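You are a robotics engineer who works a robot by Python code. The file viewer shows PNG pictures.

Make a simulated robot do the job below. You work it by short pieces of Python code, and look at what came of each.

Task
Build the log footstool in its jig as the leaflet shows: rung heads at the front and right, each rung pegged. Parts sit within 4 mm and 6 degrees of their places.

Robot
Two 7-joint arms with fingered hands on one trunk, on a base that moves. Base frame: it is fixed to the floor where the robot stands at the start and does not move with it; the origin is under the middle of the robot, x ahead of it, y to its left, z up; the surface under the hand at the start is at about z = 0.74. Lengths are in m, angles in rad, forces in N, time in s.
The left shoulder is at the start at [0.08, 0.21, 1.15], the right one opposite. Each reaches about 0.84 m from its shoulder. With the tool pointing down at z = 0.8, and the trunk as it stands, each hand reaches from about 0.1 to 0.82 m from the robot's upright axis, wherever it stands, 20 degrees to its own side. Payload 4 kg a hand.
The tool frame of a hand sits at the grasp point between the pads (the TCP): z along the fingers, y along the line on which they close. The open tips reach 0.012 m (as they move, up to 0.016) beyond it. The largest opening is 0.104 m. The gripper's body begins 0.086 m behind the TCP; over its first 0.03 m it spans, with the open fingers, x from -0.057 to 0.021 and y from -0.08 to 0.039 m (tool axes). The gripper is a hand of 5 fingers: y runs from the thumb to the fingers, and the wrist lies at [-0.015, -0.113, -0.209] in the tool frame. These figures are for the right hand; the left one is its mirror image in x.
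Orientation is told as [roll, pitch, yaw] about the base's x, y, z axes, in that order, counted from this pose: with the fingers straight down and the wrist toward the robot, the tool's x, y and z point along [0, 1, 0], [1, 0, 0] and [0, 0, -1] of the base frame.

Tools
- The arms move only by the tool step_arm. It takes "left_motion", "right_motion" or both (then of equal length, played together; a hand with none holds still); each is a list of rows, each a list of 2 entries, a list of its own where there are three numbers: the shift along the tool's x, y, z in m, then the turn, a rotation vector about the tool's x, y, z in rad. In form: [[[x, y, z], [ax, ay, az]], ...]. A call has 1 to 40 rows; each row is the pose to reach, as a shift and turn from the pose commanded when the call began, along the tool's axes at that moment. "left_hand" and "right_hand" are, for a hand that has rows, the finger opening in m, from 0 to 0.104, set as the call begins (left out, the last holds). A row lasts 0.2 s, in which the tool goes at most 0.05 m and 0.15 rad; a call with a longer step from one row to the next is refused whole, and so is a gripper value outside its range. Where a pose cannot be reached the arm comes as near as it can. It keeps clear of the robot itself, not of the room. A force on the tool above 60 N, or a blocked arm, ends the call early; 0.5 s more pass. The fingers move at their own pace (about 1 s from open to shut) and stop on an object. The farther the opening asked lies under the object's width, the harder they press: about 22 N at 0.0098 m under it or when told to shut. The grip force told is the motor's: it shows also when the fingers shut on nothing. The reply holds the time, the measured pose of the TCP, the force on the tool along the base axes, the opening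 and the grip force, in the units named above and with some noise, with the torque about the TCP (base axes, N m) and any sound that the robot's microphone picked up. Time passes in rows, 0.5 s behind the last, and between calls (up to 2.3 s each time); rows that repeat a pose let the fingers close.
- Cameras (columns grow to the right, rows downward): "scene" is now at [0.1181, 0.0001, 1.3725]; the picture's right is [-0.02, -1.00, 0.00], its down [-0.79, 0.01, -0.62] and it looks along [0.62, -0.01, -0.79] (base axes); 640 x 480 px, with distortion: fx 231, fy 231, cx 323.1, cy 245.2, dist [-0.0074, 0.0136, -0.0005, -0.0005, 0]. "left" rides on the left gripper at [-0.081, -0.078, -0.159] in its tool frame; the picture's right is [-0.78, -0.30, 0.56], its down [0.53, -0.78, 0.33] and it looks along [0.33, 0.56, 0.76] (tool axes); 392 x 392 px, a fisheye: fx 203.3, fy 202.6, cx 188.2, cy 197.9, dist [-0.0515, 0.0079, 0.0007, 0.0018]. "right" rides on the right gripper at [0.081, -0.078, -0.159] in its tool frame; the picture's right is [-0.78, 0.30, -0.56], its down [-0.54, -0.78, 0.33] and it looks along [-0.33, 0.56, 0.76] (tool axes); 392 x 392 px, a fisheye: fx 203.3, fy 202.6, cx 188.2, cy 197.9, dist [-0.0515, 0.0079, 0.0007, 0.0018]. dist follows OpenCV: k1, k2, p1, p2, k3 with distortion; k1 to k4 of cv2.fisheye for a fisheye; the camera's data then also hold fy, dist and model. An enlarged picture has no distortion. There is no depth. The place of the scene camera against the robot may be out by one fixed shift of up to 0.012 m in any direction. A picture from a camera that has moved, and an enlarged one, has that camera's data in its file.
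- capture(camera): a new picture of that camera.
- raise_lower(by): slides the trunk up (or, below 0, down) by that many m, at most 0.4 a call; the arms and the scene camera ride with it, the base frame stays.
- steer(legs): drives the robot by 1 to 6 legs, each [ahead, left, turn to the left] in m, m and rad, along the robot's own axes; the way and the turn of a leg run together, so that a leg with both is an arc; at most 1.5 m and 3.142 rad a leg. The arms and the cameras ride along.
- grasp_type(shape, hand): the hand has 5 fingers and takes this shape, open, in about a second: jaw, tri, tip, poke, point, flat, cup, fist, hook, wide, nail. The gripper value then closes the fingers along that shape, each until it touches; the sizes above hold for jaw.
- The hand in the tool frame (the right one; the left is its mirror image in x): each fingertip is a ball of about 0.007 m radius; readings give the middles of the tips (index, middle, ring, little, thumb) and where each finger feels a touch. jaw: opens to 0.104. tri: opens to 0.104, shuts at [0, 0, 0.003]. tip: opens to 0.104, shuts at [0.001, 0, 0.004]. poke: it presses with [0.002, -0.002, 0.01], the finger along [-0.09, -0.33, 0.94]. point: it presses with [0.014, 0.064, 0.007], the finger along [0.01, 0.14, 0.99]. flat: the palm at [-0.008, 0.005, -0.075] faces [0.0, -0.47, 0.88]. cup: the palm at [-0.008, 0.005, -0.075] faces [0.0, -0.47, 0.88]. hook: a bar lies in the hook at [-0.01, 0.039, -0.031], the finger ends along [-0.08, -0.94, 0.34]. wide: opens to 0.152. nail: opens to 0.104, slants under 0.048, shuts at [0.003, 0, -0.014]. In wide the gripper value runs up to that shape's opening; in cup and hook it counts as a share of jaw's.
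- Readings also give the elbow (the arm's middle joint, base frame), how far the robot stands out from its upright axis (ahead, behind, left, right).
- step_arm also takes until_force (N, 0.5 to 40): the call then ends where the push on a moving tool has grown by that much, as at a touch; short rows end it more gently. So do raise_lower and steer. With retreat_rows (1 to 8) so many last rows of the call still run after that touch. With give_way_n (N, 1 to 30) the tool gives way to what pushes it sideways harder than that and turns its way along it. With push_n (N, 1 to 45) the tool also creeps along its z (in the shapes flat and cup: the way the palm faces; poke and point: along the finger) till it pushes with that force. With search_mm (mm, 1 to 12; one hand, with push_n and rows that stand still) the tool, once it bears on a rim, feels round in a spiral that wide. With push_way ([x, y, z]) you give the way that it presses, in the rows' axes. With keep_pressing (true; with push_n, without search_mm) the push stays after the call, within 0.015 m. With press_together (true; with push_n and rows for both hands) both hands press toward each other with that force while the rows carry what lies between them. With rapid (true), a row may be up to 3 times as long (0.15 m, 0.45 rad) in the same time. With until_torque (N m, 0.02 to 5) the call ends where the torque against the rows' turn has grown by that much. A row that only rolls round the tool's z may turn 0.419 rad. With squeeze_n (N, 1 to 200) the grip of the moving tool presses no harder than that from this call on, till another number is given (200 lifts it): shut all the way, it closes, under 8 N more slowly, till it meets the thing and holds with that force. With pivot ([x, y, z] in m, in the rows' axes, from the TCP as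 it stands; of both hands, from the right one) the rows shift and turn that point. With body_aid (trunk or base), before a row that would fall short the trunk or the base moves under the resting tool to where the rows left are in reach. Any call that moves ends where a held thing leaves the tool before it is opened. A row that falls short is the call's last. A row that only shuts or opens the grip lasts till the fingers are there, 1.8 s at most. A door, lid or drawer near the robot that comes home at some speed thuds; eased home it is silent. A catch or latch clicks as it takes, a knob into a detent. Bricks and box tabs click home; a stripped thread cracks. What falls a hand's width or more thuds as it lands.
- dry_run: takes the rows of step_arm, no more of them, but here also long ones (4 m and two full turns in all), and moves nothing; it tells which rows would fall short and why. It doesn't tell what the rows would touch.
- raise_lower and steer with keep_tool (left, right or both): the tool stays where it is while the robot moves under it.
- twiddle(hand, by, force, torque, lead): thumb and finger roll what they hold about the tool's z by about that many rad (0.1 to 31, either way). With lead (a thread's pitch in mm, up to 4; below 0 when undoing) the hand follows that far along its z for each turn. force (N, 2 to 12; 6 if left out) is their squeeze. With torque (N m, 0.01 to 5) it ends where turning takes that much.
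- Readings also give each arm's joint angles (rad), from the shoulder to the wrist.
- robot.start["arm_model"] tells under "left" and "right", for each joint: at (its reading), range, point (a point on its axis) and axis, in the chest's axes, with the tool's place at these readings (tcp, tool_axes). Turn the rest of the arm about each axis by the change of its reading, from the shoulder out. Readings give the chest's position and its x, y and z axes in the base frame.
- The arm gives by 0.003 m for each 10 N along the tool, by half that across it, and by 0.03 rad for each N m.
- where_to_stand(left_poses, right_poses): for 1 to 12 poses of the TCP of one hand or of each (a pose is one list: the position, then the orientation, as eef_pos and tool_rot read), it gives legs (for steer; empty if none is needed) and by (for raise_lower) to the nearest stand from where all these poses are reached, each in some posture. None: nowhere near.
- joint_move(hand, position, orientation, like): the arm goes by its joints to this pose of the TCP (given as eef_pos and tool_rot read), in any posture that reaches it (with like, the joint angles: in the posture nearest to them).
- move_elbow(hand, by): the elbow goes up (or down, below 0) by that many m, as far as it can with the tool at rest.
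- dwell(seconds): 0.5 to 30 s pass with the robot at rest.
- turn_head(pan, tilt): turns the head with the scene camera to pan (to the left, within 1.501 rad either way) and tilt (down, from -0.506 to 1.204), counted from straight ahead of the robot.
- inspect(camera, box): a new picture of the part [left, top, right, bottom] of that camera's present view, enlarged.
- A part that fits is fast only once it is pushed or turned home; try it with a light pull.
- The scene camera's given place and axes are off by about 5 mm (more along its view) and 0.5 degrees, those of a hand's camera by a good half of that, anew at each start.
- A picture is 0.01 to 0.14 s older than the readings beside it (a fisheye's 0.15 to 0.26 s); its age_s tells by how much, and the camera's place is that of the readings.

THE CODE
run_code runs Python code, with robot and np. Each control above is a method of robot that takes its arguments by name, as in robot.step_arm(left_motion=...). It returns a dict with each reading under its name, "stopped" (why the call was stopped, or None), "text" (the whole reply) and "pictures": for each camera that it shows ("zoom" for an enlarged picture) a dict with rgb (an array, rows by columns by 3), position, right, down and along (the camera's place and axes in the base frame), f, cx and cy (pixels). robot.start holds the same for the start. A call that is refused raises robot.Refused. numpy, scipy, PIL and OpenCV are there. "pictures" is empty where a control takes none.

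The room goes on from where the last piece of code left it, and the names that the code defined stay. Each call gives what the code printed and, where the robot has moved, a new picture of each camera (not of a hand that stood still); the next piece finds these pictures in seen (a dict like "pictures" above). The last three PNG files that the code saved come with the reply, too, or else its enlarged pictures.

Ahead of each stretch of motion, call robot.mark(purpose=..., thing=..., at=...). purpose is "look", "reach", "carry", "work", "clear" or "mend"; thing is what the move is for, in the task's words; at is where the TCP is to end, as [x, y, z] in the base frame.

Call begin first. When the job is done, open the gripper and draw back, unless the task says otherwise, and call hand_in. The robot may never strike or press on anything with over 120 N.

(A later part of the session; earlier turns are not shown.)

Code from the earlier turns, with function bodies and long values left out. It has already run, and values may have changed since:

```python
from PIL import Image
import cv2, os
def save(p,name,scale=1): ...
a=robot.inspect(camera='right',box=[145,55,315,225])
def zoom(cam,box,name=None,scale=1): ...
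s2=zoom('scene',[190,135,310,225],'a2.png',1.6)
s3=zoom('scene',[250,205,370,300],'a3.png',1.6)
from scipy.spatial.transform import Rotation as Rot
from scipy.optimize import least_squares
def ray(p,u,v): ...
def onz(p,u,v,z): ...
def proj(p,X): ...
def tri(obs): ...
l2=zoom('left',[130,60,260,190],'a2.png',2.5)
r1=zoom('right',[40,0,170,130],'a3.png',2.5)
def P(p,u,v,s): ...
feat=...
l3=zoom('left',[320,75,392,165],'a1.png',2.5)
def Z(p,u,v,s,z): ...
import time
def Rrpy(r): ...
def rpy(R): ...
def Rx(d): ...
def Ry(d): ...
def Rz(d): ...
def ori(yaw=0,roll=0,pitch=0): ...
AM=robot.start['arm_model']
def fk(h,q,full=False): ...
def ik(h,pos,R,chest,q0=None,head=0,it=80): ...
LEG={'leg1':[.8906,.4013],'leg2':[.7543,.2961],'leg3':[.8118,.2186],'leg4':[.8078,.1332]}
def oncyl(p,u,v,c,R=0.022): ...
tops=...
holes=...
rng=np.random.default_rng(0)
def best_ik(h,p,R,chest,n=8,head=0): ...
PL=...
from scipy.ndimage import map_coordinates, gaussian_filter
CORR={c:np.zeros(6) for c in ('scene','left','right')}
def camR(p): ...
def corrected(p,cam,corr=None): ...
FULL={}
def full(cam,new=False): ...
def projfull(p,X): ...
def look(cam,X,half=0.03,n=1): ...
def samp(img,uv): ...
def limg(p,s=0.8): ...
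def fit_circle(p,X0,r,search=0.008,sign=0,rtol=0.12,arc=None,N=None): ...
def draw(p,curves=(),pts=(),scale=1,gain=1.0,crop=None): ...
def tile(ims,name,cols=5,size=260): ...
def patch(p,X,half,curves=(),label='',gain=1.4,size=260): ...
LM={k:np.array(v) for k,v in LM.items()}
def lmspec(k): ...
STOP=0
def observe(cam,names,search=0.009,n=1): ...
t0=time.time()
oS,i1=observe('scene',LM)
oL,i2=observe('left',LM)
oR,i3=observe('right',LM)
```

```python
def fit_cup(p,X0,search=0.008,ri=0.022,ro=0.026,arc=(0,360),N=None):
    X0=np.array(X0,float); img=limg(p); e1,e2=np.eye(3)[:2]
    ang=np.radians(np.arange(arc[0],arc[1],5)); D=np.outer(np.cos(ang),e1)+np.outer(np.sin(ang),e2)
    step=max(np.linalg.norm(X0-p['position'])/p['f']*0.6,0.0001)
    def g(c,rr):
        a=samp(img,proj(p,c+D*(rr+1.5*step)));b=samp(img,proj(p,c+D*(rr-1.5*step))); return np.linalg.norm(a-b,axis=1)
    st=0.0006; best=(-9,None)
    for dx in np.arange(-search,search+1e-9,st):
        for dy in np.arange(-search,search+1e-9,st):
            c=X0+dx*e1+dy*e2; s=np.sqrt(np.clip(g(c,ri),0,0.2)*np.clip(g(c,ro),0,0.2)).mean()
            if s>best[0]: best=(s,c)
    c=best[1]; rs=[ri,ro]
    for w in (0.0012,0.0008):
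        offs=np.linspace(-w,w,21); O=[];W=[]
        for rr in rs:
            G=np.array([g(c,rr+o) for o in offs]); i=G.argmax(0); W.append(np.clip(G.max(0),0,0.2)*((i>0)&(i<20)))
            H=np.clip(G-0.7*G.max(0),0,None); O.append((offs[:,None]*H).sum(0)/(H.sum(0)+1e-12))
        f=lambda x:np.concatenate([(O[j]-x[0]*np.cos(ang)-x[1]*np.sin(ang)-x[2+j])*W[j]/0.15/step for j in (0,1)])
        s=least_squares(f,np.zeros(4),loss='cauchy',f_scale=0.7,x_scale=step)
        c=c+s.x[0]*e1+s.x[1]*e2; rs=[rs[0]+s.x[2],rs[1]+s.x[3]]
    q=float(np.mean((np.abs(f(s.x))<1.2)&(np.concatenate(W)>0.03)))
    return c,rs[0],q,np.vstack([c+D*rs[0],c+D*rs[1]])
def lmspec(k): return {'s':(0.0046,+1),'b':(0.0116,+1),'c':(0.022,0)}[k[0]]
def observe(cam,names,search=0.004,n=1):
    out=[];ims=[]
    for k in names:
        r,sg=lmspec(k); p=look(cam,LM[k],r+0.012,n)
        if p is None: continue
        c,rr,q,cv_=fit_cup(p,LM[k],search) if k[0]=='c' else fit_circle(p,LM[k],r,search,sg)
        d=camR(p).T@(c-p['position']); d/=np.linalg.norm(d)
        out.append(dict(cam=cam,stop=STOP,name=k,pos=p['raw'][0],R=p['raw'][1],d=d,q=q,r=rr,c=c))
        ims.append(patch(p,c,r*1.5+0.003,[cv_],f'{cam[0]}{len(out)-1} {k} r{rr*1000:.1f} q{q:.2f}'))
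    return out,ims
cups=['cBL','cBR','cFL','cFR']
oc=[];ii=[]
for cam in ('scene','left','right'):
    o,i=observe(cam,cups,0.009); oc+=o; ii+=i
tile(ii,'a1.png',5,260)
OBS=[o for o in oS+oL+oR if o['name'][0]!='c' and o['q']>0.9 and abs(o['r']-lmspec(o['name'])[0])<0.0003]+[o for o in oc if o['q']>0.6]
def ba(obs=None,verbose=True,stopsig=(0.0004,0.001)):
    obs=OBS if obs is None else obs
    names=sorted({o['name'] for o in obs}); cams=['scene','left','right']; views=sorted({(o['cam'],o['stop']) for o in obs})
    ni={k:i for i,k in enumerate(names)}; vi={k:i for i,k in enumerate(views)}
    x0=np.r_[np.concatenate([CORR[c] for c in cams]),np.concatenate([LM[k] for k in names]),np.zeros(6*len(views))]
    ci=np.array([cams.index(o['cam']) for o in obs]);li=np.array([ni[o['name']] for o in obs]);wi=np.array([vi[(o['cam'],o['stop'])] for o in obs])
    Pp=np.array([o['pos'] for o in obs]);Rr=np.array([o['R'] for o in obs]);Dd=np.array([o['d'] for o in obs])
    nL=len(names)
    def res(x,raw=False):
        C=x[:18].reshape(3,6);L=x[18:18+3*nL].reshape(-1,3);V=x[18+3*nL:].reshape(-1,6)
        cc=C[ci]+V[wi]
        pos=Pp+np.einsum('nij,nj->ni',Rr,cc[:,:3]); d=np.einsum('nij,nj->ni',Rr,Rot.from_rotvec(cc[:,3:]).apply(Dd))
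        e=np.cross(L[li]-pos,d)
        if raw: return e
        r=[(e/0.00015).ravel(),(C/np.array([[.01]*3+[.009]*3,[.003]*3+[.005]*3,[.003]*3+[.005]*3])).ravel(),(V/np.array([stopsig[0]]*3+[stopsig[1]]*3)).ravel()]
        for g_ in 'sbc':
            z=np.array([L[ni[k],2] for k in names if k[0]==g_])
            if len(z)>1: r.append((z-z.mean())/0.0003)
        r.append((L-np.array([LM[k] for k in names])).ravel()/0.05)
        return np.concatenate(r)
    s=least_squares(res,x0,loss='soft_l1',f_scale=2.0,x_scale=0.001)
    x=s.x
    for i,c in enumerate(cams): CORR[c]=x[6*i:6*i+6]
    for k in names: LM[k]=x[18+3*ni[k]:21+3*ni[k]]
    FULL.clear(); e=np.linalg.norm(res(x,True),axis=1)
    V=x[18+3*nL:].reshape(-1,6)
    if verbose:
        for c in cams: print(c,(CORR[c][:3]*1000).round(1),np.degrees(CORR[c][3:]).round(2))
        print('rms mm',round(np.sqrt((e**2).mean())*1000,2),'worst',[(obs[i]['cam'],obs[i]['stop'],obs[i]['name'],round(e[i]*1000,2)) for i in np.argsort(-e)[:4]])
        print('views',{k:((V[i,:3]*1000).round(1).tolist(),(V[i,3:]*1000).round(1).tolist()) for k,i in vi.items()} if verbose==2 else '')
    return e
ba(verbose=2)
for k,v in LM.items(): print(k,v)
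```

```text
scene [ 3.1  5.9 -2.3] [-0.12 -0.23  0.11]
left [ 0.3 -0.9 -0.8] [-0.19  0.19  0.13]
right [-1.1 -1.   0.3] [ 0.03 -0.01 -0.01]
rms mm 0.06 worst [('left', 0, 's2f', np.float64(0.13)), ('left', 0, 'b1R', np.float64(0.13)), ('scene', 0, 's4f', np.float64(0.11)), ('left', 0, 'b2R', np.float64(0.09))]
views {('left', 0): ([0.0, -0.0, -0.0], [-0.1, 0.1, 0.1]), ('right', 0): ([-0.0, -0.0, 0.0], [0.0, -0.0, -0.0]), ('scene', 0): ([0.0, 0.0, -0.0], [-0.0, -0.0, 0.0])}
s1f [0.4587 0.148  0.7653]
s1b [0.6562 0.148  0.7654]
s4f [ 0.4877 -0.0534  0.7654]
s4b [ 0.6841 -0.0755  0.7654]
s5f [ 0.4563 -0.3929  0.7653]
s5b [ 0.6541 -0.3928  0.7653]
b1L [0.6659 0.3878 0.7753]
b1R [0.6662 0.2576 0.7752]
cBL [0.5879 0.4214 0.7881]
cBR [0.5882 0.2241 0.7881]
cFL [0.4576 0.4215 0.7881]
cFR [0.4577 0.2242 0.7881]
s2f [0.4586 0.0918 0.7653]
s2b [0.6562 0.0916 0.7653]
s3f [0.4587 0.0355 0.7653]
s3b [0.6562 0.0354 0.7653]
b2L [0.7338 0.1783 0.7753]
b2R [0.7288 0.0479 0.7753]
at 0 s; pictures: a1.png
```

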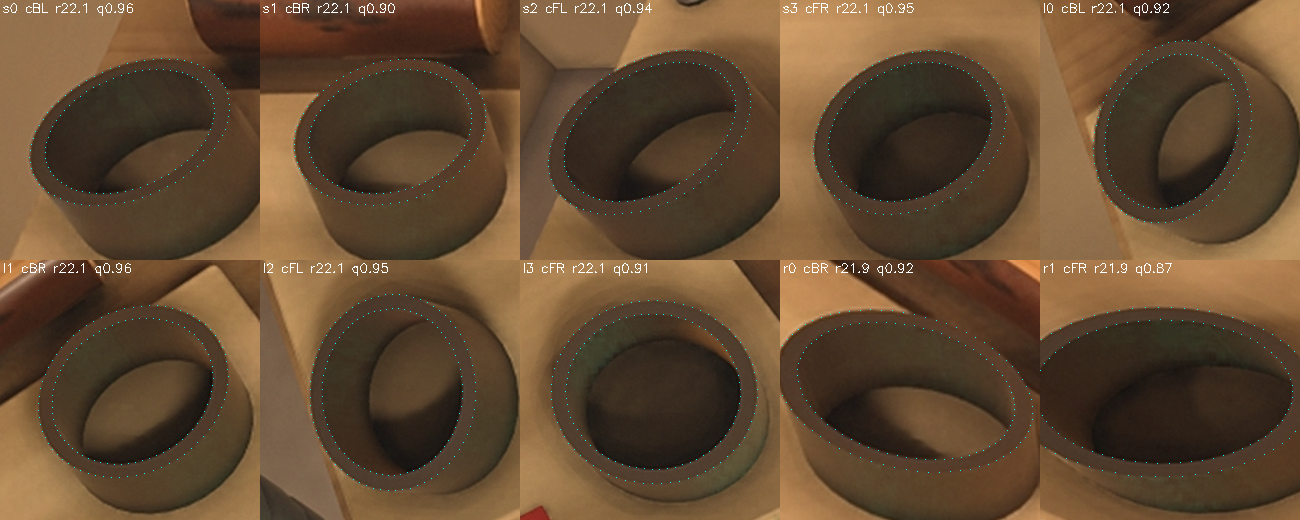

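```python
def edge_fit(views,model,x0,sig,ws=(10,5,3,2),sgm=0.8,cap=0.25):
    """model(x,campos,keep)-> pts,tangents,weights ; x0 start and prior, sig prior sigmas (0 = fixed)"""
    x0=np.array(x0,float);sig=np.array(sig,float);free=sig>0;x=x0.copy();imgs=[limg(p,sgm) for p in views]
    for w in ws:
        data=[]
        for p,img in zip(views,imgs):
            Pn,T,Wm=model(x,p['position']); uv=proj(p,Pn); t=proj(p,Pn+1e-4*T)-uv; t/=np.linalg.norm(t,axis=1)[:,None]+1e-12; n=np.c_[-t[:,1],t[:,0]]
            H,Wd=img.shape[:2]; ok=(Wm>0)&(uv[:,0]>3)&(uv[:,1]>3)&(uv[:,0]<Wd-4)&(uv[:,1]<H-4)
            offs=np.arange(-w,w+.01,0.5)
            S=np.array([np.mean([samp(img,uv+n*o+t*a) for a in (-1,0,1)],0) for o in np.arange(-w-1,w+1.01,0.5)])
            G=np.linalg.norm(S[4:]-S[:-4],axis=2); Gw=np.minimum(G,cap*2)*(1-0.35*(offs/w)[:,None]**2)+0.05*G
            i=Gw.argmax(0); j=np.arange(len(uv)); gm=G[i,j]
            near=np.abs(offs[:,None]-offs[i][None])<=1.5; Hh=np.clip(G-0.6*gm,0,None)*near; o=(offs[:,None]*Hh).sum(0)/(Hh.sum(0)+1e-12)
            wt=np.clip((gm-0.025)/cap*2,0,1)*ok*((i>0)&(i<len(offs)-1))*Wm
            data.append((uv+n*o[:,None],n,wt,ok))
        def res(z):
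            y=x.copy();y[free]=z;r=[]
            for p,(tg,n,wt,ok) in zip(views,data):
                r.append(((proj(p,model(y,p['position'])[0])-tg)*n).sum(1)*wt)
            return np.concatenate(r+[(y-x0)[free]/sig[free]*0.7])
        s=least_squares(res,x[free],loss='cauchy',f_scale=max(0.6,w/4),x_scale=sig[free],max_nfev=25)
        x[free]=s.x
    r=res(x[free])[:-free.sum()]; wt=np.concatenate([d[2] for d in data]); ok=np.concatenate([d[3] for d in data])
    q=float(((np.abs(r)<1.0*np.maximum(wt,1e-9))&(wt>0.05)).sum()/max(ok.sum(),1))
    return x,round(q,2)
def vis(model,x,p):
    Pn,T,Wm=model(x,p['position']); return Pn[Wm>0]
def circ(c,e1,e2,r,n=36):
    a=np.linspace(0,2*np.pi,n,endpoint=False); D=np.outer(np.cos(a),e1)+np.outer(np.sin(a),e2)
    return c+r*D,np.outer(-np.sin(a),e1)+np.outer(np.cos(a),e2),D
def silh(c,ax,r,s0,s1,cam,n=20):
    v=cam-c; v=v-(v@ax)*ax; d=np.linalg.norm(v); v/=d; w=np.cross(ax,v); k=min(r/d,0.99); s=np.linspace(s0,s1,n)
    Pn=np.vstack([c+r*(k*v+sg*np.sqrt(1-k*k)*w)+np.outer(s,ax) for sg in (1,-1)])
    return Pn,np.tile(ax,(2*n,1)),np.ones(2*n)
def facing(Pn,Nn,cam,th=0.15):
    v=cam-Pn; v/=np.linalg.norm(v,axis=1)[:,None]; return ((v*Nn).sum(1)>th)*1.0
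def legR(x): return Rot.from_rotvec([x[3],x[4],0]).as_matrix()@Rz(np.degrees(x[5]))
def mk_leg(zmin=0.0,top=True,zmax=1):
  def leg_model(x,cam):
    # x: base xyz, tilt x,y, yaw (upper hole), R, Hs, Ht, Rt, h1, h2, rh
    b=x[:3];Rm=legR(x);ex,ey,ez=Rm.T;R,Hs,Ht,Rt,h1,h2,rh=x[6:13];out=[]
    out.append(silh(b,ez,R,max(zmin,0.004),Hs-0.003,cam,30))
    Pn,T,D=circ(b,ex,ey,R); out.append((Pn,T,facing(Pn,D,cam)*(zmin<=0)))
    Pn,T,D=circ(b+Hs*ez,ex,ey,R); v=cam-b;v-=(v@ez)*ez;v/=np.linalg.norm(v); out.append((Pn,T,(D@v>-0.75)*1.0*top))
    s=silh(b,ez,Rt,Hs+0.004,Ht-0.004,cam,6); out.append((s[0],s[1],s[2]*top))
    Pn,T,D=circ(b+(Ht-0.0015)*ez,ex,ey,Rt,24); out.append((Pn,T,(D@v<-0.1)*0.7*top))
    a=np.linspace(0,2*np.pi,28,endpoint=False)
    for h,u,w in ((h2,ex,ey),(h1,ey,ex)):
        for sg in (1,-1):
            f=lambda a:b+np.outer(h+rh*np.sin(a),ez)+np.outer(rh*np.cos(a),w)+sg*np.outer(np.sqrt(R*R-(rh*np.cos(a))**2),u)
            Pn=f(a);T=(f(a+1e-3)-Pn)/1e-3/rh;Nn=Pn-b;Nn=(Nn-np.outer(Nn@ez,ez))/R
            vv=cam-Pn; vv-=np.outer(vv@ez,ez); vv/=np.linalg.norm(vv,axis=1)[:,None]
            out.append((Pn,T,((vv*Nn).sum(1)>0.3)*1.3))
    Pn,T,Wm=[np.concatenate([o[i] for o in out]) for i in range(3)]
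    return Pn,T,Wm*((Pn-b)@ez<zmax)
  return leg_model
leg_model=mk_leg()
LEGX={}
ims=[]
for k,yaw in (('leg4',58),('leg3',70),('leg2',-9),('leg1',5)):
    c=np.r_[LEG[k],0.744]; vs=[look(cam,[c,c+[0,0,.215]],0.03) for cam in ('scene','left','right')]
    if k=='leg1': vs=vs[:2]
    x0=np.r_[c,0,0,np.radians(yaw),.0215,.186,.215,.0108,.07,.115,.0097]
    x,q=edge_fit(vs,leg_model,x0,[.004,.004,.004,0,0,.15,.001,.004,.004,.001,.004,.004,.001],ws=(8,5,3,2))
    LEGX[k]=x; print(k,x[:3],np.degrees(x[5]).round(1),x[6:],q)
    if k in('leg4','leg2'): ims+=[draw(p,[vis(leg_model,x,p)],scale=1.5) for p in vs]
tile(ims,'a1.png',3,480)
```

```text
leg4 [0.8067 0.1325 0.7445] 56.9 [0.0215 0.1877 0.217  0.0098 0.0703 0.1146 0.0092] 0.85
leg3 [0.8074 0.2175 0.7481] 73.2 [0.0216 0.1843 0.2135 0.0099 0.0669 0.1112 0.0093] 0.86
leg2 [0.7523 0.2946 0.7477] -8.2 [0.0216 0.1843 0.2133 0.0102 0.0669 0.1114 0.0093] 0.85
leg1 [0.8834 0.3973 0.7476] 4.4 [0.0215 0.1849 0.214  0.0099 0.0707 0.112  0.0092] 0.78
at 0 s; pictures: a1.png
```

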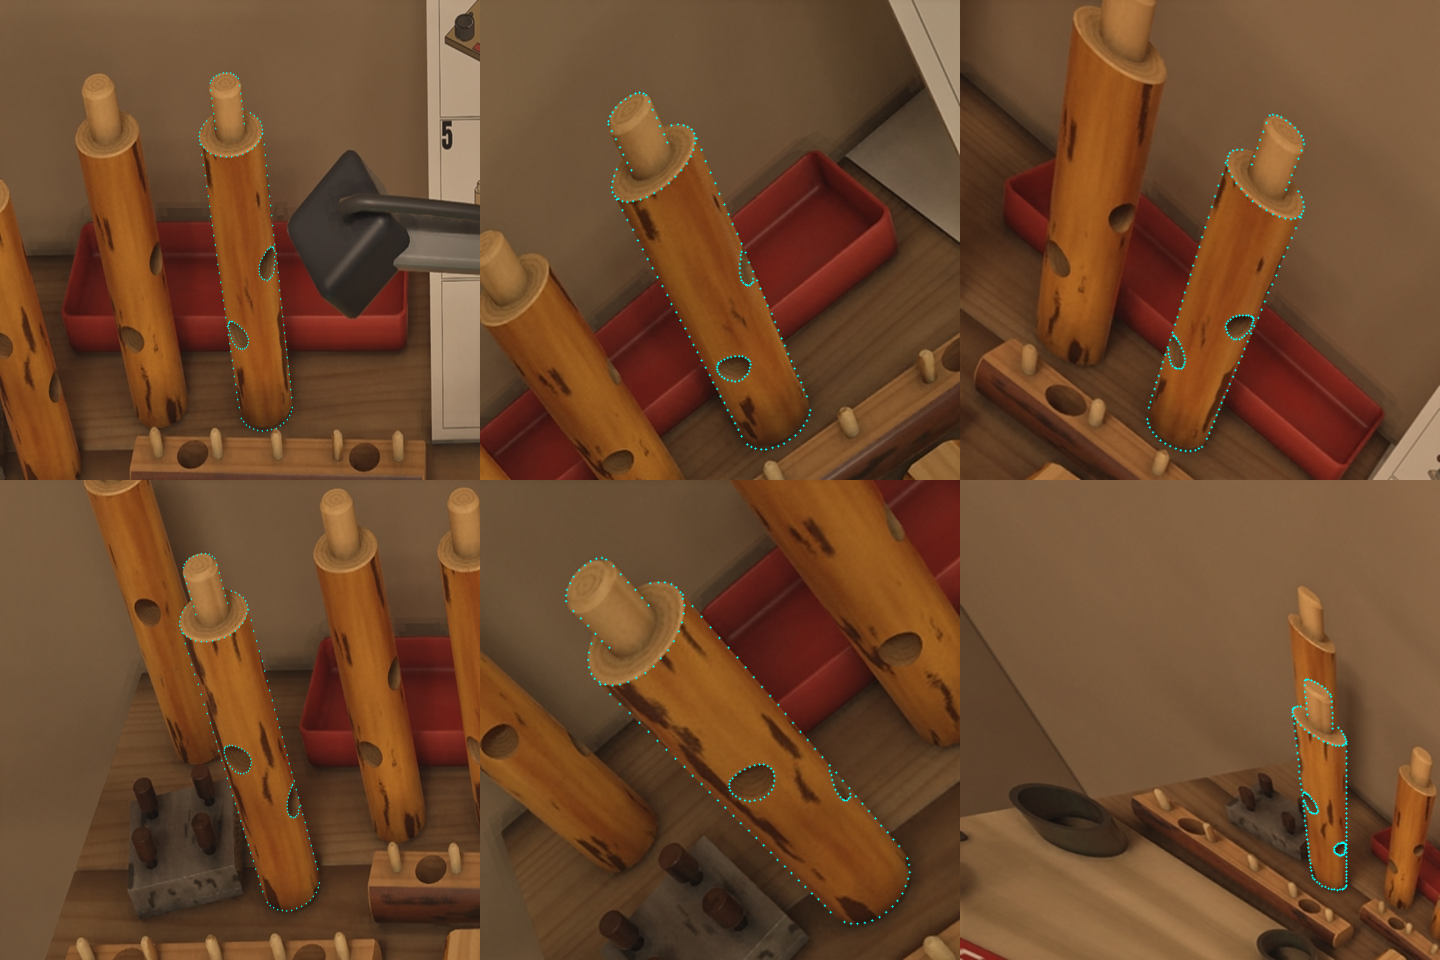

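```python
ST=dict(robot.start)
def upd(r):
    global STOP
    ST.update({k:v for k,v in r.items() if k!='pictures'}); FULL.clear(); STOP+=1
    return r
def pose(h): return np.array(ST[h+'_eef_pos']),Rrpy(ST[h+'_tool_rot'])
robot.mark(purpose='reach',thing='leg',at=[0.586,0.103,1.007])
r=upd(robot.steer(legs=[[0.12,0.17,0.0]])); print(r['text'])
r=upd(robot.grasp_type(shape='tri',hand='right')); print(r['text'])
```

```text
time_s: 2.2
left_eef_pos: [0.5256, 0.4696, 1.0698]
left_tool_rot: [-0.002, 0.003, -0.001]
left_wrist_force: [0.7, 0.5, 0.8]
left_moment: [-0.03, -0.03, 0.01]
left_gripper_width: 0.1039
left_grasp_force: 0.0
left_shape: jaw
left_fingertips: [[-0.0062, 0.0582, 0.0029], [0.0114, 0.0586, 0.0035], [0.0278, 0.0598, -0.0003], [0.043, 0.0575, -0.019], [-0.0001, -0.0594, 0.003]]
left_joint angles: [1.115, 1.239, -0.654, 2.091, 1.183, -2.014, 0.525]
left_elbow: [0.3142, 0.6345, 1.0374]
right_eef_pos: [0.5867, 0.1024, 1.0057]
right_tool_rot: [-0.001, 0.001, -0.001]
right_wrist_force: [1.1, -0.4, 0.5]
right_moment: [0.03, -0.02, -0.04]
right_gripper_width: 0.1034
right_grasp_force: 0.1
right_shape: jaw
right_fingertips: [[0.0056, 0.0585, 0.0027], [-0.0108, 0.0598, 0.0043], [-0.0281, 0.0584, 0.0002], [-0.0433, 0.0568, -0.0188], [-0.0008, -0.0594, 0.0021]]
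right_joint angles: [-0.806, 0.88, 0.436, 1.944, -0.642, -2.012, -0.098]
right_elbow: [0.3465, 0.1233, 0.9471]
trunk travel left (down, up): [-0.525, 0.315]
robot x, y, heading: [0.1203, 0.167, 0.001]
stands out: [0.541, 0.27, 0.543, 0.3]
chest position: [0.1237, 0.1703, 1.1505]
chest axes: [[1.0, 0.0, -0.0021], [0.0, 1.0, -0.0012], [0.0021, 0.0012, 1.0]]
head pan, tilt: [-0.019, 0.901]
time_s: 3.1
left_eef_pos: [0.5258, 0.4699, 1.0697]
left_tool_rot: [-0.002, 0.003, -0.001]
left_wrist_force: [-0.2, -0.3, 0.5]
left_moment: [0.02, 0.03, 0.0]
left_gripper_width: 0.1039
left_grasp_force: 0.0
left_shape: jaw
left_fingertips: [[-0.0062, 0.0582, 0.0029], [0.0114, 0.0586, 0.0035], [0.0278, 0.0598, -0.0003], [0.043, 0.0575, -0.019], [-0.0001, -0.0594, 0.003]]
left_joint angles: [1.115, 1.239, -0.654, 2.089, 1.182, -2.012, 0.525]
left_elbow: [0.3142, 0.6345, 1.0374]
right_eef_pos: [0.5868, 0.1026, 1.0055]
right_tool_rot: [-0.001, 0.001, -0.001]
right_wrist_force: [-0.2, -0.5, -0.3]
right_moment: [-0.01, 0.05, 0.01]
right_gripper_width: 0.102
right_grasp_force: 0.1
right_shape: tri
right_fingertips: [[0.007, 0.0584, 0.0035], [-0.0093, 0.059, 0.005], [-0.0235, -0.0065, -0.0525], [-0.0371, -0.0101, -0.0568], [-0.0008, -0.0594, 0.0021]]
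right_joint angles: [-0.806, 0.88, 0.436, 1.944, -0.642, -2.012, -0.096]
right_elbow: [0.3465, 0.1233, 0.9471]
trunk travel left (down, up): [-0.525, 0.315]
robot x, y, heading: [0.1202, 0.167, 0.001]
stands out: [0.541, 0.27, 0.543, 0.3]
chest position: [0.1237, 0.1704, 1.1505]
chest axes: [[1.0, -0.0001, -0.0022], [0.0001, 1.0, -0.0014], [0.0022, 0.0014, 1.0]]
head pan, tilt: [-0.019, 0.901]
at 3 s; pictures: scene, right, left
```

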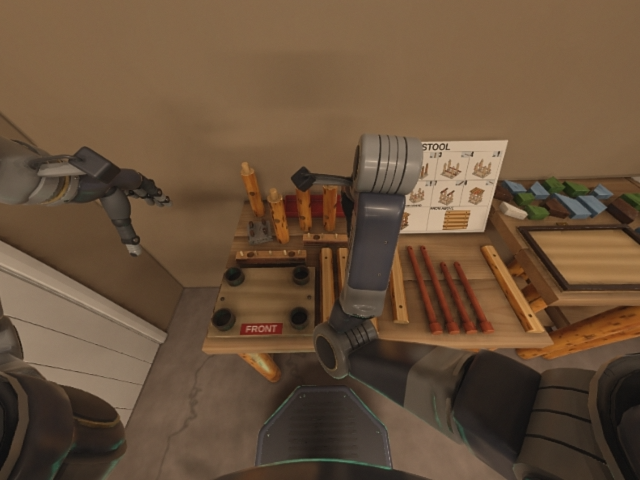

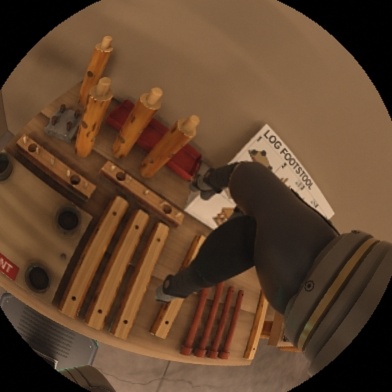

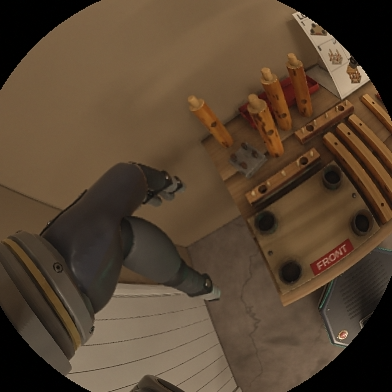

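```python
def relcam(h):
    p=full(h); pos,R=pose(h); return (R.T@(p['raw'][0]-pos)), np.degrees(Rot.from_matrix(R.T@p['raw'][1]).as_rotvec())
print(relcam('left'),relcam('right'))
def survey(cams=('scene','left','right'),names=None,search=0.003,show=True,add=True):
    ii=[];oo=[]
    for cam in cams:
        o,i=observe(cam,names or list(LM),search)
        for a_,b_ in zip(o,i):
            good=(a_['q']>0.9 and abs(a_['r']-lmspec(a_['name'])[0])<0.00025) if a_['name'][0]!='c' else (a_['q']>0.75 and abs(a_['r']-0.02205)<0.00025)
            if good: oo.append(a_); ii.append(b_)
        dd=np.array([(a_['c']-LM[a_['name']])[:2] for a_ in oo if a_['cam']==cam])
        if len(dd): print(cam,len(dd),'mean off mm',(dd.mean(0)*1000).round(2),'sd',(dd.std(0)*1000).round(2))
    if add: OBS.extend(oo)
    if show and ii: tile(ii,'a1.png',9,150)
    return oo
oo=survey(search=0.005)
ba(verbose=2)
zz=zoom('scene',[410,135,520,240],'a2.png',1.8)
```

```text
(array([-0.0819, -0.0785, -0.1589]), array([ -38.613 ,  -38.4561, -143.6584])) (array([ 0.0792, -0.0797, -0.1612]), array([-38.6747,  38.4153, 143.5206]))
scene 12 mean off mm [1.35 2.25] sd [0.1  0.15]
left 10 mean off mm [2.16 2.25] sd [0.26 0.4 ]
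right 12 mean off mm [2.57 1.71] sd [0.5  0.52]
scene [ 4.9  7.  -6.1] [-0.04 -0.31  0.15]
left [-0.8 -0.2 -1.3] [-0.16  0.06  0.15]
right [-0.6 -0.5  1.3] [ 0.11 -0.04  0.08]
rms mm 0.08 worst [('left', 0, 'b1R', np.float64(0.23)), ('right', 2, 'b2L', np.float64(0.19)), ('left', 0, 's2f', np.float64(0.17)), ('scene', 2, 'b1R', np.float64(0.14))]
views {('left', 0): ([-0.3, -0.1, -0.2], [-0.2, -0.0, -0.0]), ('left', 2): ([0.2, 0.1, 0.2], [0.1, 0.1, 0.1]), ('right', 0): ([0.3, -0.2, -0.3], [0.6, 0.5, -0.1]), ('right', 2): ([-0.3, 0.2, 0.3], [-0.5, -0.5, 0.1]), ('scene', 0): ([-0.0, 0.1, 0.0], [-0.2, -0.0, -0.0]), ('scene', 2): ([0.0, -0.1, -0.0], [0.2, -0.1, 0.0])}
at 3 s; pictures: a1.png, a2.png
```

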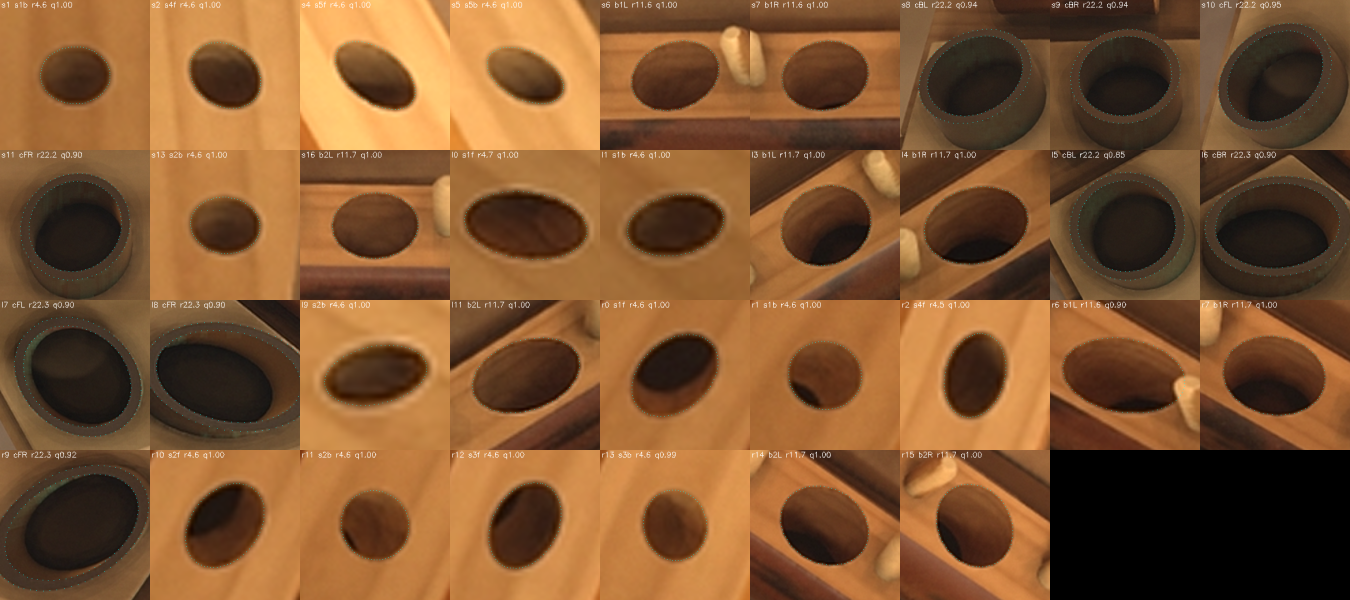

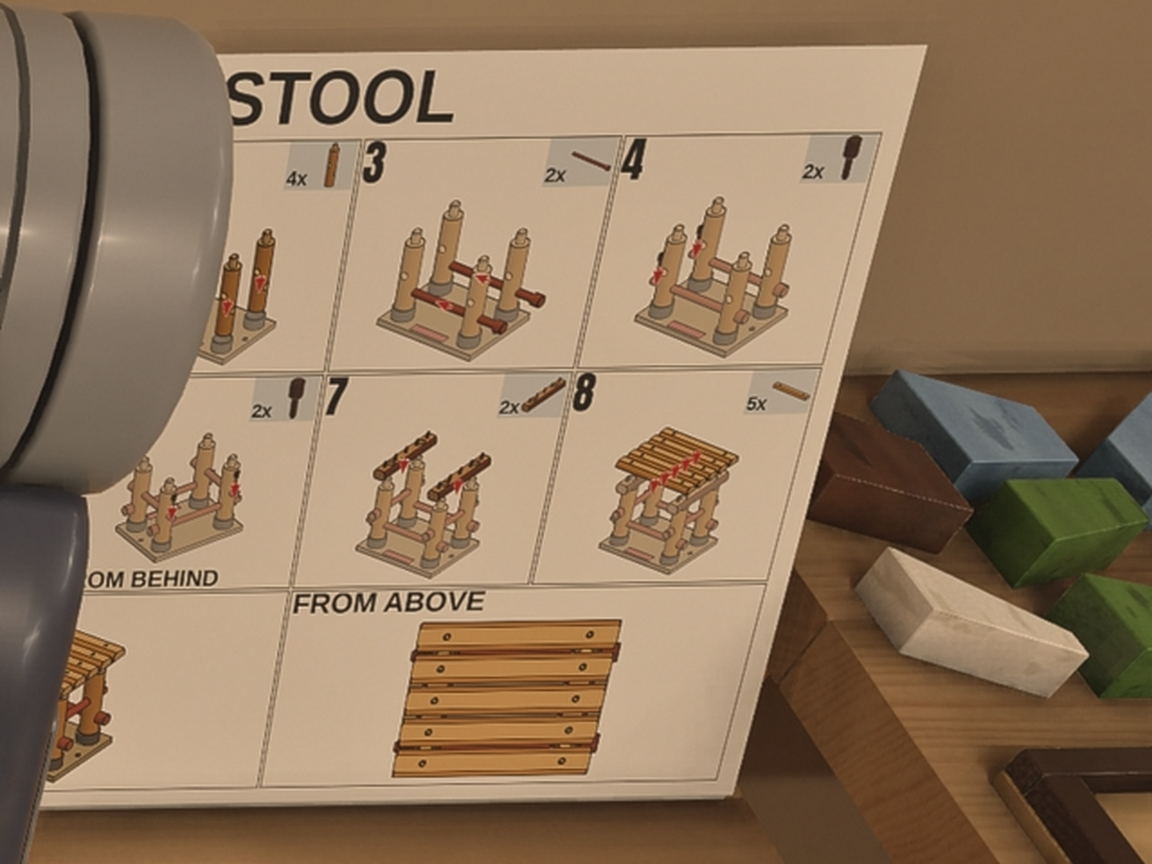

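```python
for k,v in LM.items():
    if k[0]=='c': print(k,v)
for k in LEGX:
    c=LEGX[k][:3]; vs=[v for v in [look(cam,[c,c+[0,0,.215]],0.03) for cam in ('scene','left','right')] if v is not None]
    x0=np.r_[c[:2],0.742,0,0,LEGX[k][5],.0215,.187,.2165,.01,.07,.1145,.0093]
    x,q=edge_fit(vs,mk_leg(zmin=0.01),x0,[.004,.004,.004,0,0,.1,.0005,0,.002,.001,.002,.002,.001],ws=(8,5,3,2))
    LEGX[k]=x; print(k,x[:3],np.degrees(x[5]).round(1),x[6:],q)
MOUNT={'left':(np.array([-.081,-.078,-.159]),Rot.from_rotvec(np.radians([-38.64,-38.435,-143.59])).as_matrix()),
       'right':(np.array([.081,-.078,-.159]),Rot.from_rotvec(np.radians([-38.64,38.435,143.59])).as_matrix())}
REL={'left':[],'right':[]}
def tcp(h):
    """tool pose from the hand camera's given pose (less noisy than eef_pos)"""
    p=full(h); t,Rm=MOUNT[h]; R=p['raw'][1]@Rm.T
    return p['raw'][0]-R@t,R
def slerp(Ra,Rb,s): return Rot.from_rotvec(Rot.from_matrix(Rb@Ra.T).as_rotvec()*s).as_matrix()@Ra
def plan(p0,R0_,wps,v=0.04,w=0.12,blend=0.03,n=None,slow=0.0,vs=0.012):
    """smooth path through waypoints [(pos,R)], corners rounded; the last `slow` m at speed vs per row"""
    W=[(np.array(p0),R0_)]+[(np.array(p,float),R) for p,R in wps]
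    ds=0.0005;Pp=[];Q=[]
    for (pa,Ra),(pb,Rb) in zip(W[:-1],W[1:]):
        rv=Rot.from_matrix(Rb@Ra.T).as_rotvec(); L=max(np.linalg.norm(pb-pa),np.linalg.norm(rv)*v/w,1e-6); m=max(int(np.ceil(L/ds)),2)
        s=np.arange(m)/m; Pp.append(pa+np.outer(s,pb-pa)); Q.append((Rot.from_rotvec(np.outer(s,rv))*Rot.from_matrix(Ra)).as_quat())
    Pp=np.vstack(Pp+[W[-1][0][None]]);Q=np.vstack(Q+[Rot.from_matrix(W[-1][1]).as_quat()[None]])
    for i in range(1,len(Q)):
        if Q[i]@Q[i-1]<0:Q[i]*=-1
    A=np.c_[Pp,Q];k=min(int(blend/ds),len(A)-2)
    if k>1 and len(W)>2:
        E=np.vstack([2*A[0]-A[k:0:-1],A,2*A[-1]-A[-2:-k-2:-1]]); ker=np.hanning(2*k+1);ker/=ker.sum()
        A=np.array([np.convolve(E[:,j],ker,'valid') for j in range(7)]).T
    Pp=A[:,:3];Rs=Rot.from_quat(A[:,3:])
    dl=np.maximum(np.linalg.norm(np.diff(Pp,axis=0),axis=1),(Rs[1:]*Rs[:-1].inv()).magnitude()*v/w)+1e-9; S=np.r_[0,np.cumsum(dl)];L=S[-1];Sm=(S[1:]+S[:-1])/2
    acc=0.016; vel=np.minimum(v,np.minimum(np.sqrt(2*acc*Sm),np.sqrt(2*acc*0.7*(L-Sm)))+0.001)
    if slow>0: vel=np.minimum(vel,np.sqrt(vs**2+2*acc*0.7*np.clip(L-slow-Sm,0,None)))
    T=np.r_[0,np.cumsum(dl/vel)]; N=max(int(np.ceil(T[-1])),1) if n is None else n
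    idx=np.interp(np.arange(1,N+1)/N*T[-1],T,np.arange(len(T))); out=[]
    for u in idx:
        i=min(int(u),len(T)-2);f=u-i; out.append((Pp[i]*(1-f)+Pp[i+1]*f,slerp(Rs[i].as_matrix(),Rs[i+1].as_matrix(),f)))
    out[-1]=W[-1]
    return out
def torows(p0,R0_,poses): return [[[round(float(a),5) for a in R0_.T@(p-p0)],[round(float(a),5) for a in Rot.from_matrix(R0_.T@R).as_rotvec()]] for p,R in poses]
def rows(h,wps,**k):
    p0,R=tcp(h); return torows(p0,R,plan(p0,R,wps,**k))
def brief(r,hs):
    print('t',r['time_s'],'stopped:',r['stopped'])
    for h in hs:
        p,R=tcp(h); REL[h].append(relcam(h))
        print(h,'tcp',p,np.degrees(rpy(R)).round(1),'read',r[h+'_eef_pos'],'F',r[h+'_wrist_force'],'M',r[h+'_moment'],'w',r[h+'_gripper_width'],'gf',r[h+'_grasp_force'],'\n   q',r[h+'_joint angles'],'el',r[h+'_elbow'],'chest',r['chest position'])
    known=('time_s','left_','right_','trunk travel','robot x','stands out','chest ','head pan')
    for l in r['text'].split('\n'):
        if not l.startswith(known) or 'touch' in l: print('  >',l)
def go(h,wps,grip=None,dry=False,v=0.04,w=0.12,blend=0.03,slow=0.0,vs=0.012,hold=0,**kw):
    rw=rows(h,wps,v=v,w=w,blend=blend,slow=slow,vs=vs); rw+= [rw[-1]]*hold
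    if dry: print(len(rw),'rows;',robot.dry_run(**{h+'_motion':rw})['text']); return
    a_={h+'_motion':rw}
    if grip is not None:a_[h+'_hand']=grip
    r=upd(robot.step_arm(**a_,**kw)); brief(r,[h]); return r
def raw(h,rw,grip=None,**kw):
    a_={h+'_motion':rw}
    if grip is not None:a_[h+'_hand']=grip
    r=upd(robot.step_arm(**a_,**kw)); brief(r,[h]); return r
ZERO=[[0,0,0],[0,0,0]]
print(tcp('left')[0],tcp('right')[0])
x=LEGX['leg4'];Rg=ori(np.degrees(x[5]));pg=np.r_[x[:2],x[2]+x[7]-0.022]+Rg@[0.001,0,0]
WP=[(pg+[-0.02,-0.005,0.095],Rg),(pg+[0,0,0.06],Rg),(pg,Rg)];print(pg)
go('right',WP,dry=True)
```

```text
cBL [0.592  0.4266 0.7835]
cBR [0.592  0.2263 0.7836]
cFL [0.4598 0.4266 0.7835]
cFR [0.4597 0.2264 0.7835]
leg4 [0.8139 0.1333 0.743 ] 56.9 [0.022  0.187  0.2152 0.0108 0.0679 0.1124 0.0093] 0.82
leg3 [0.8148 0.2198 0.7432] 72.9 [0.022  0.187  0.2156 0.0106 0.0678 0.1042 0.0095] 0.78
leg2 [0.7583 0.2979 0.7428] -8.4 [0.022  0.187  0.2154 0.0108 0.0683 0.1134 0.0094] 0.84
leg1 [0.8923 0.4025 0.7427] 4.4 [0.0219 0.187  0.2101 0.0104 0.0567 0.113  0.0094] 0.81
[0.5253 0.4689 1.0696] [0.5851 0.1007 1.0078]
[0.813  0.1338 0.908 ]
14 rows; every row is in reach
right fingertips at the last pose, as now bent (base frame): [[0.838, 0.187, 0.904], [0.853, 0.179, 0.903], [0.829, 0.115, 0.96], [0.839, 0.106, 0.964], [0.781, 0.085, 0.905]]
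at 3 s; pictures: scene, 168_zoom.png, 169_zoom.png, 170_zoom.png
```

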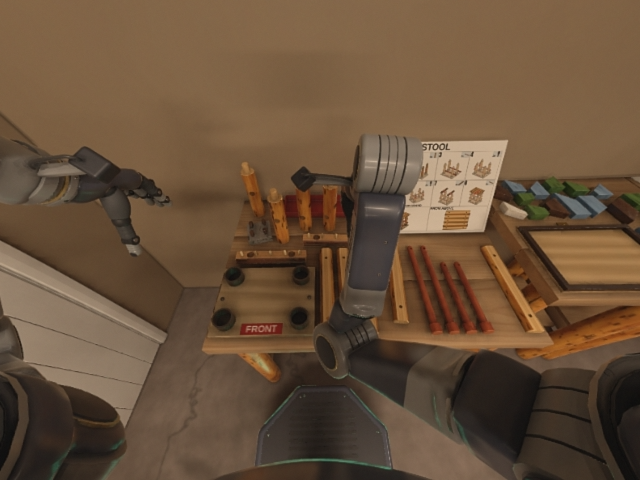

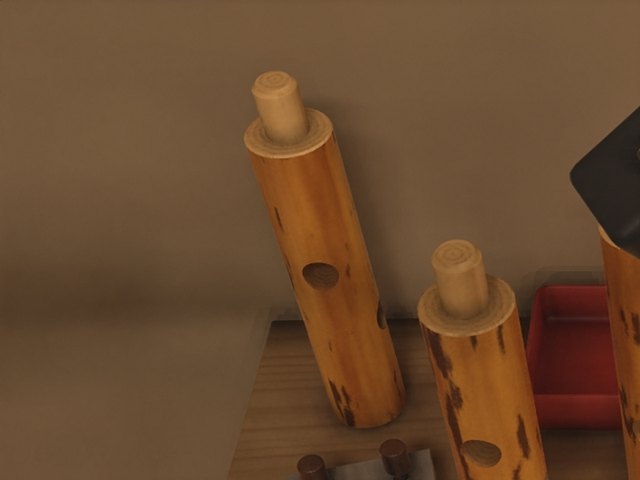

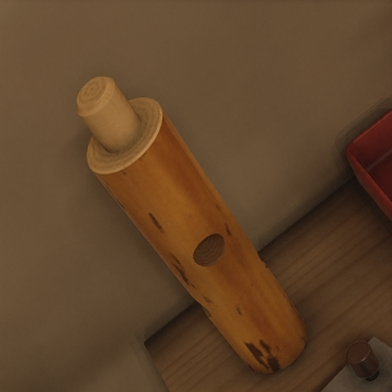

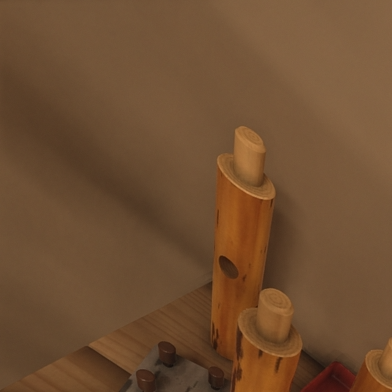

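```python
robot.mark(purpose='reach',thing='leg',at=pg.tolist())
r=go('right',[(pg+[-0.02,-0.005,0.095],Rg),(pg+[0,0,0.06],Rg),(pg+[0,0,0.028],Rg)],grip=0.072)
print(r['right_fingertips'])
oo=survey(cams=('right',),search=0.004,show=False)
def tips(h,src='cam'):
    p,R=tcp(h) if src=='cam' else pose(h); return p+np.array(ST[h+'_fingertips'])@R.T
def ball(p,c,r=0.007): 
    v=c-p['position'];v/=np.linalg.norm(v);e1=np.cross(v,[0.1,0.2,1]);e1/=np.linalg.norm(e1); return circ(c,e1,np.cross(v,e1),r,24)[0]
ims=[]
for cam in ('right','left','scene'):
    p=look(cam,pg+[0,0,0.035],0.075)
    ims.append(draw(p,[vis(leg_model,LEGX['leg4'],p)]+[ball(p,c) for c in tips('right')],scale=1.5,gain=1.3))
tile(ims,'a1.png',3,560)
```

```text
t 7.0 stopped: None
right tcp [0.8125 0.1339 0.9343] [ 0.4 -0.  57. ] read [0.8131, 0.1352, 0.9343] F [-0.7, 0.0, 0.4] M [-0.01, 0.01, -0.02] w 0.0719 gf 0.0 
   q [-0.278, 1.325, 0.571, 0.56, -0.021, -1.445, -0.986] el [0.4717, 0.0486, 1.0586] chest [0.125, 0.1685, 1.1498]
  > right joints allow a turn about the tool's z of: [1.92, -0.175]
[[0.0086, 0.0427, 0.0037], [-0.0083, 0.0434, 0.0045], [-0.0249, -0.0068, -0.0544], [-0.0362, -0.0079, -0.0624], [0.0002, -0.0444, 0.0028]]
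right 8 mean off mm [-2.85  0.27] sd [0.07 0.23]
at 7 s; pictures: scene, right, a1.png
```

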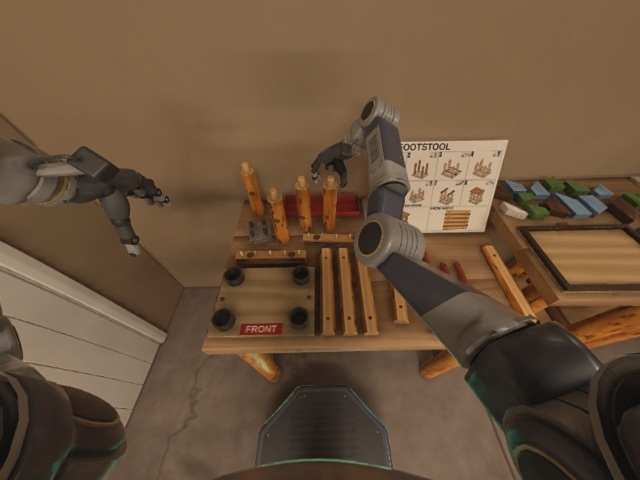

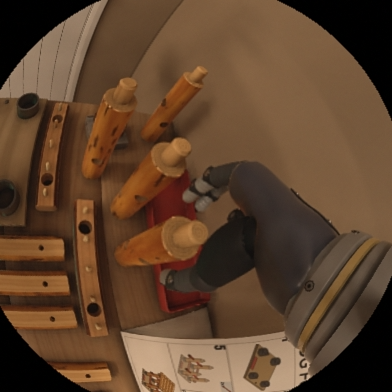

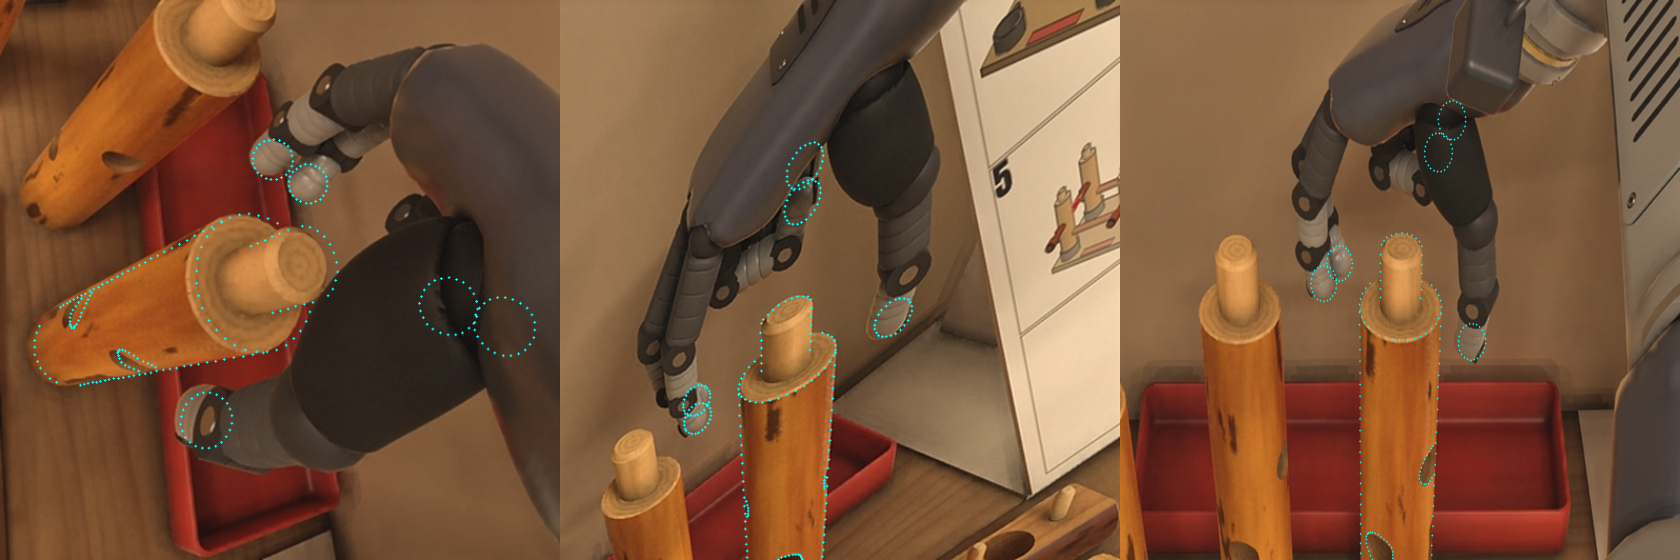

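```python
VC={}
def corrected(p,cam,corr=None):
    c=CORR[cam]+VC.get((cam,STOP),VC.get((cam,'last'),np.zeros(6)))
    R=camR(p); q=dict(p); q['raw']=(np.array(p['position']),R); q['cam']=cam
    q['position']=p['position']+R@c[:3]; R2=R@Rot.from_rotvec(c[3:]).as_matrix()
    q['right'],q['down'],q['along']=R2.T
    return q
def tcp(h,rawpose=False):
    p=full(h); t,Rm=MOUNT[h]; v=np.zeros(6) if rawpose else VC.get((h,STOP),VC.get((h,'last'),np.zeros(6)))
    pos,Rc=p['raw']; pos=pos+Rc@v[:3]; R=Rc@Rot.from_rotvec(v[3:]).as_matrix()@Rm.T
    return pos-R@t,R
VSIG={'scene':[.0008]*3+[.0015]*3,'left':[.0015]*3+[.003]*3,'right':[.0015]*3+[.003]*3}
def ba(verbose=True):
    obs=OBS
    names=sorted({o['name'] for o in obs}); cams=['scene','left','right']; views=sorted({(o['cam'],o['stop']) for o in obs})
    ni={k:i for i,k in enumerate(names)}; vi={k:i for i,k in enumerate(views)}
    x0=np.r_[np.concatenate([CORR[c] for c in cams]),np.concatenate([LM[k] for k in names]),np.concatenate([VC.get(k,np.zeros(6)) for k in views])]
    ci=np.array([cams.index(o['cam']) for o in obs]);li=np.array([ni[o['name']] for o in obs]);wi=np.array([vi[(o['cam'],o['stop'])] for o in obs])
    Pp=np.array([o['pos'] for o in obs]);Rr=np.array([o['R'] for o in obs]);Dd=np.array([o['d'] for o in obs]); nL=len(names); VS=np.array([VSIG[k[0]] for k in views]); L0=np.array([LM[k] for k in names])
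    def res(x,raw=False):
        C=x[:18].reshape(3,6);L=x[18:18+3*nL].reshape(-1,3);V=x[18+3*nL:].reshape(-1,6); cc=C[ci]+V[wi]
        pos=Pp+np.einsum('nij,nj->ni',Rr,cc[:,:3]); d=np.einsum('nij,nj->ni',Rr,Rot.from_rotvec(cc[:,3:]).apply(Dd))
        e=np.cross(L[li]-pos,d)
        if raw: return e
        r=[(e/0.0001).ravel(),(C/np.array([[.01]*3+[.009]*3,[.0015]*3+[.004]*3,[.0015]*3+[.004]*3])).ravel(),(V/VS).ravel()]
        for g_ in 'sbc':
            z=np.array([L[ni[k],2] for k in names if k[0]==g_])
            if len(z)>1: r.append((z-z.mean())/0.0001)
        r.append((L-L0).ravel()/0.05)
        return np.concatenate(r)
    s=least_squares(res,x0,loss='soft_l1',f_scale=2.0,x_scale=0.001); x=s.x
    for i,c in enumerate(cams): CORR[c]=x[6*i:6*i+6]
    for k in names: LM[k]=x[18+3*ni[k]:21+3*ni[k]]
    V=x[18+3*nL:].reshape(-1,6)
    for k,i in vi.items(): VC[k]=V[i]; VC[(k[0],'last')]=V[i]
    FULL.clear(); e=np.linalg.norm(res(x,True),axis=1)
    if verbose:
        for c in cams: print(c,(CORR[c][:3]*1000).round(1),np.degrees(CORR[c][3:]).round(2))
        print('rms mm',round(np.sqrt((e**2).mean())*1000,2),'worst',[(obs[i]['cam'],obs[i]['stop'],obs[i]['name'],float(round(e[i]*1000,2))) for i in np.argsort(-e)[:3]])
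        if verbose==2:
            for k,i in vi.items():
                R=Rr[wi==i][0]; print('  ',k,(R@V[i,:3]*1000).round(1),(R@V[i,3:]*1000).round(1))
        print({k:LM[k].round(4).tolist() for k in cups})
survey(cams=('scene','left'),search=0.004,show=False)
ba(2)
def fitleg(k,cams,sig=(.003,.003,.002,0,0,.05),model=None,ws=(8,5,3,2),half=0.03,name=None):
    x0=LEGX[k].copy(); x0[6:]=LD; model=model or mk_leg(zmin=0.01); ax=legR(x0)[:,2]
    vs=[v for v in [look(cam,[x0[:3],x0[:3]+.215*ax],half) for cam in cams] if v is not None]
    x,q=edge_fit(vs,model,x0,list(sig)+[0]*7,ws=ws); LEGX[k]=x
    print(k,x[:3],'tilt',np.degrees(x[3:5]).round(2),'yaw',np.degrees(x[5]).round(1),'q',q)
    if name: tile([draw(p,[vis(model,x,p)],scale=1.5,gain=1.3) for p in vs],name,len(vs),560)
    return x
for k in ('leg4','leg3'):
    c=LEGX[k][:3]; vs=[look(cam,[c,c+[0,0,.215]],0.03) for cam in ('scene','left','right')]
    x0=np.r_[c,0,0,LEGX[k][5],.022,.187,.2155,.0105,.068,.113,.0093]
    x,q=edge_fit(vs,mk_leg(zmin=0.01),x0,[.004,.004,.004,0,0,.1,.0005,0,.002,.001,.002,.002,.001],ws=(10,5,3,2))
    LEGX[k]=x; print(k,x[:3],np.degrees(x[5]).round(1),x[6:],q)
print(tcp('right')[0],np.degrees(rpy(tcp('right')[1])))
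```

```text
scene 10 mean off mm [-0.26 -0.01] sd [0.08 0.09]
left 6 mean off mm [ 0.16 -0.29] sd [0.11 0.22]
scene [ 5.1  6.4 -6. ] [-0.13 -0.26  0.13]
left [ 0.1 -0.1 -1. ] [-0.15  0.12  0.13]
right [-0.1 -0.2  1. ] [ 0.   -0.02  0.01]
rms mm 0.07 worst [('left', 0, 'b1R', 0.24), ('right', 2, 'b2L', 0.18), ('left', 0, 's2f', 0.15)]
   ('left', 0) [0.4 0.3 1.3] [-0.   1.8 -0.1]
   ('left', 2) [-0.6 -0.1 -0.4] [-0.4 -0.  -0.4]
   ('left', 3) [-0.3 -0.6 -0.3] [ 0.7  0.3 -0. ]
   ('right', 0) [0.1 0.1 0.3] [ 0.6 -0.6  0.4]
   ('right', 2) [-0.1  0.1 -1. ] [ 0.8  0.8 -0.4]
   ('right', 3) [0.6 0.4 0. ] [-0.5 -1.1 -0. ]
   ('scene', 0) [-0.1  0.3  0. ] [-0.   0.  -0.1]
   ('scene', 2) [ 0.1 -0.  -0.1] [-0.1  0.  -0.1]
   ('scene', 3) [-0.  -0.3  0. ] [ 0.3 -0.   0.1]
{'cBL': [0.5908, 0.4252, 0.784], 'cBR': [0.5908, 0.2254, 0.784], 'cFL': [0.4589, 0.4253, 0.784], 'cFR': [0.4589, 0.2255, 0.784]}
leg4 [0.8117 0.1328 0.743 ] 56.9 [0.0218 0.187  0.2154 0.0106 0.0682 0.1131 0.0093] 0.89
leg3 [0.8128 0.2187 0.743 ] 73.1 [0.0219 0.187  0.2155 0.0107 0.0683 0.1135 0.0094] 0.9
[0.8133 0.1342 0.9345] [ 0.3421 -0.0293 56.9666]
at 7 s; pictures: 228_zoom.png, 229_zoom.png, 230_zoom.png
```

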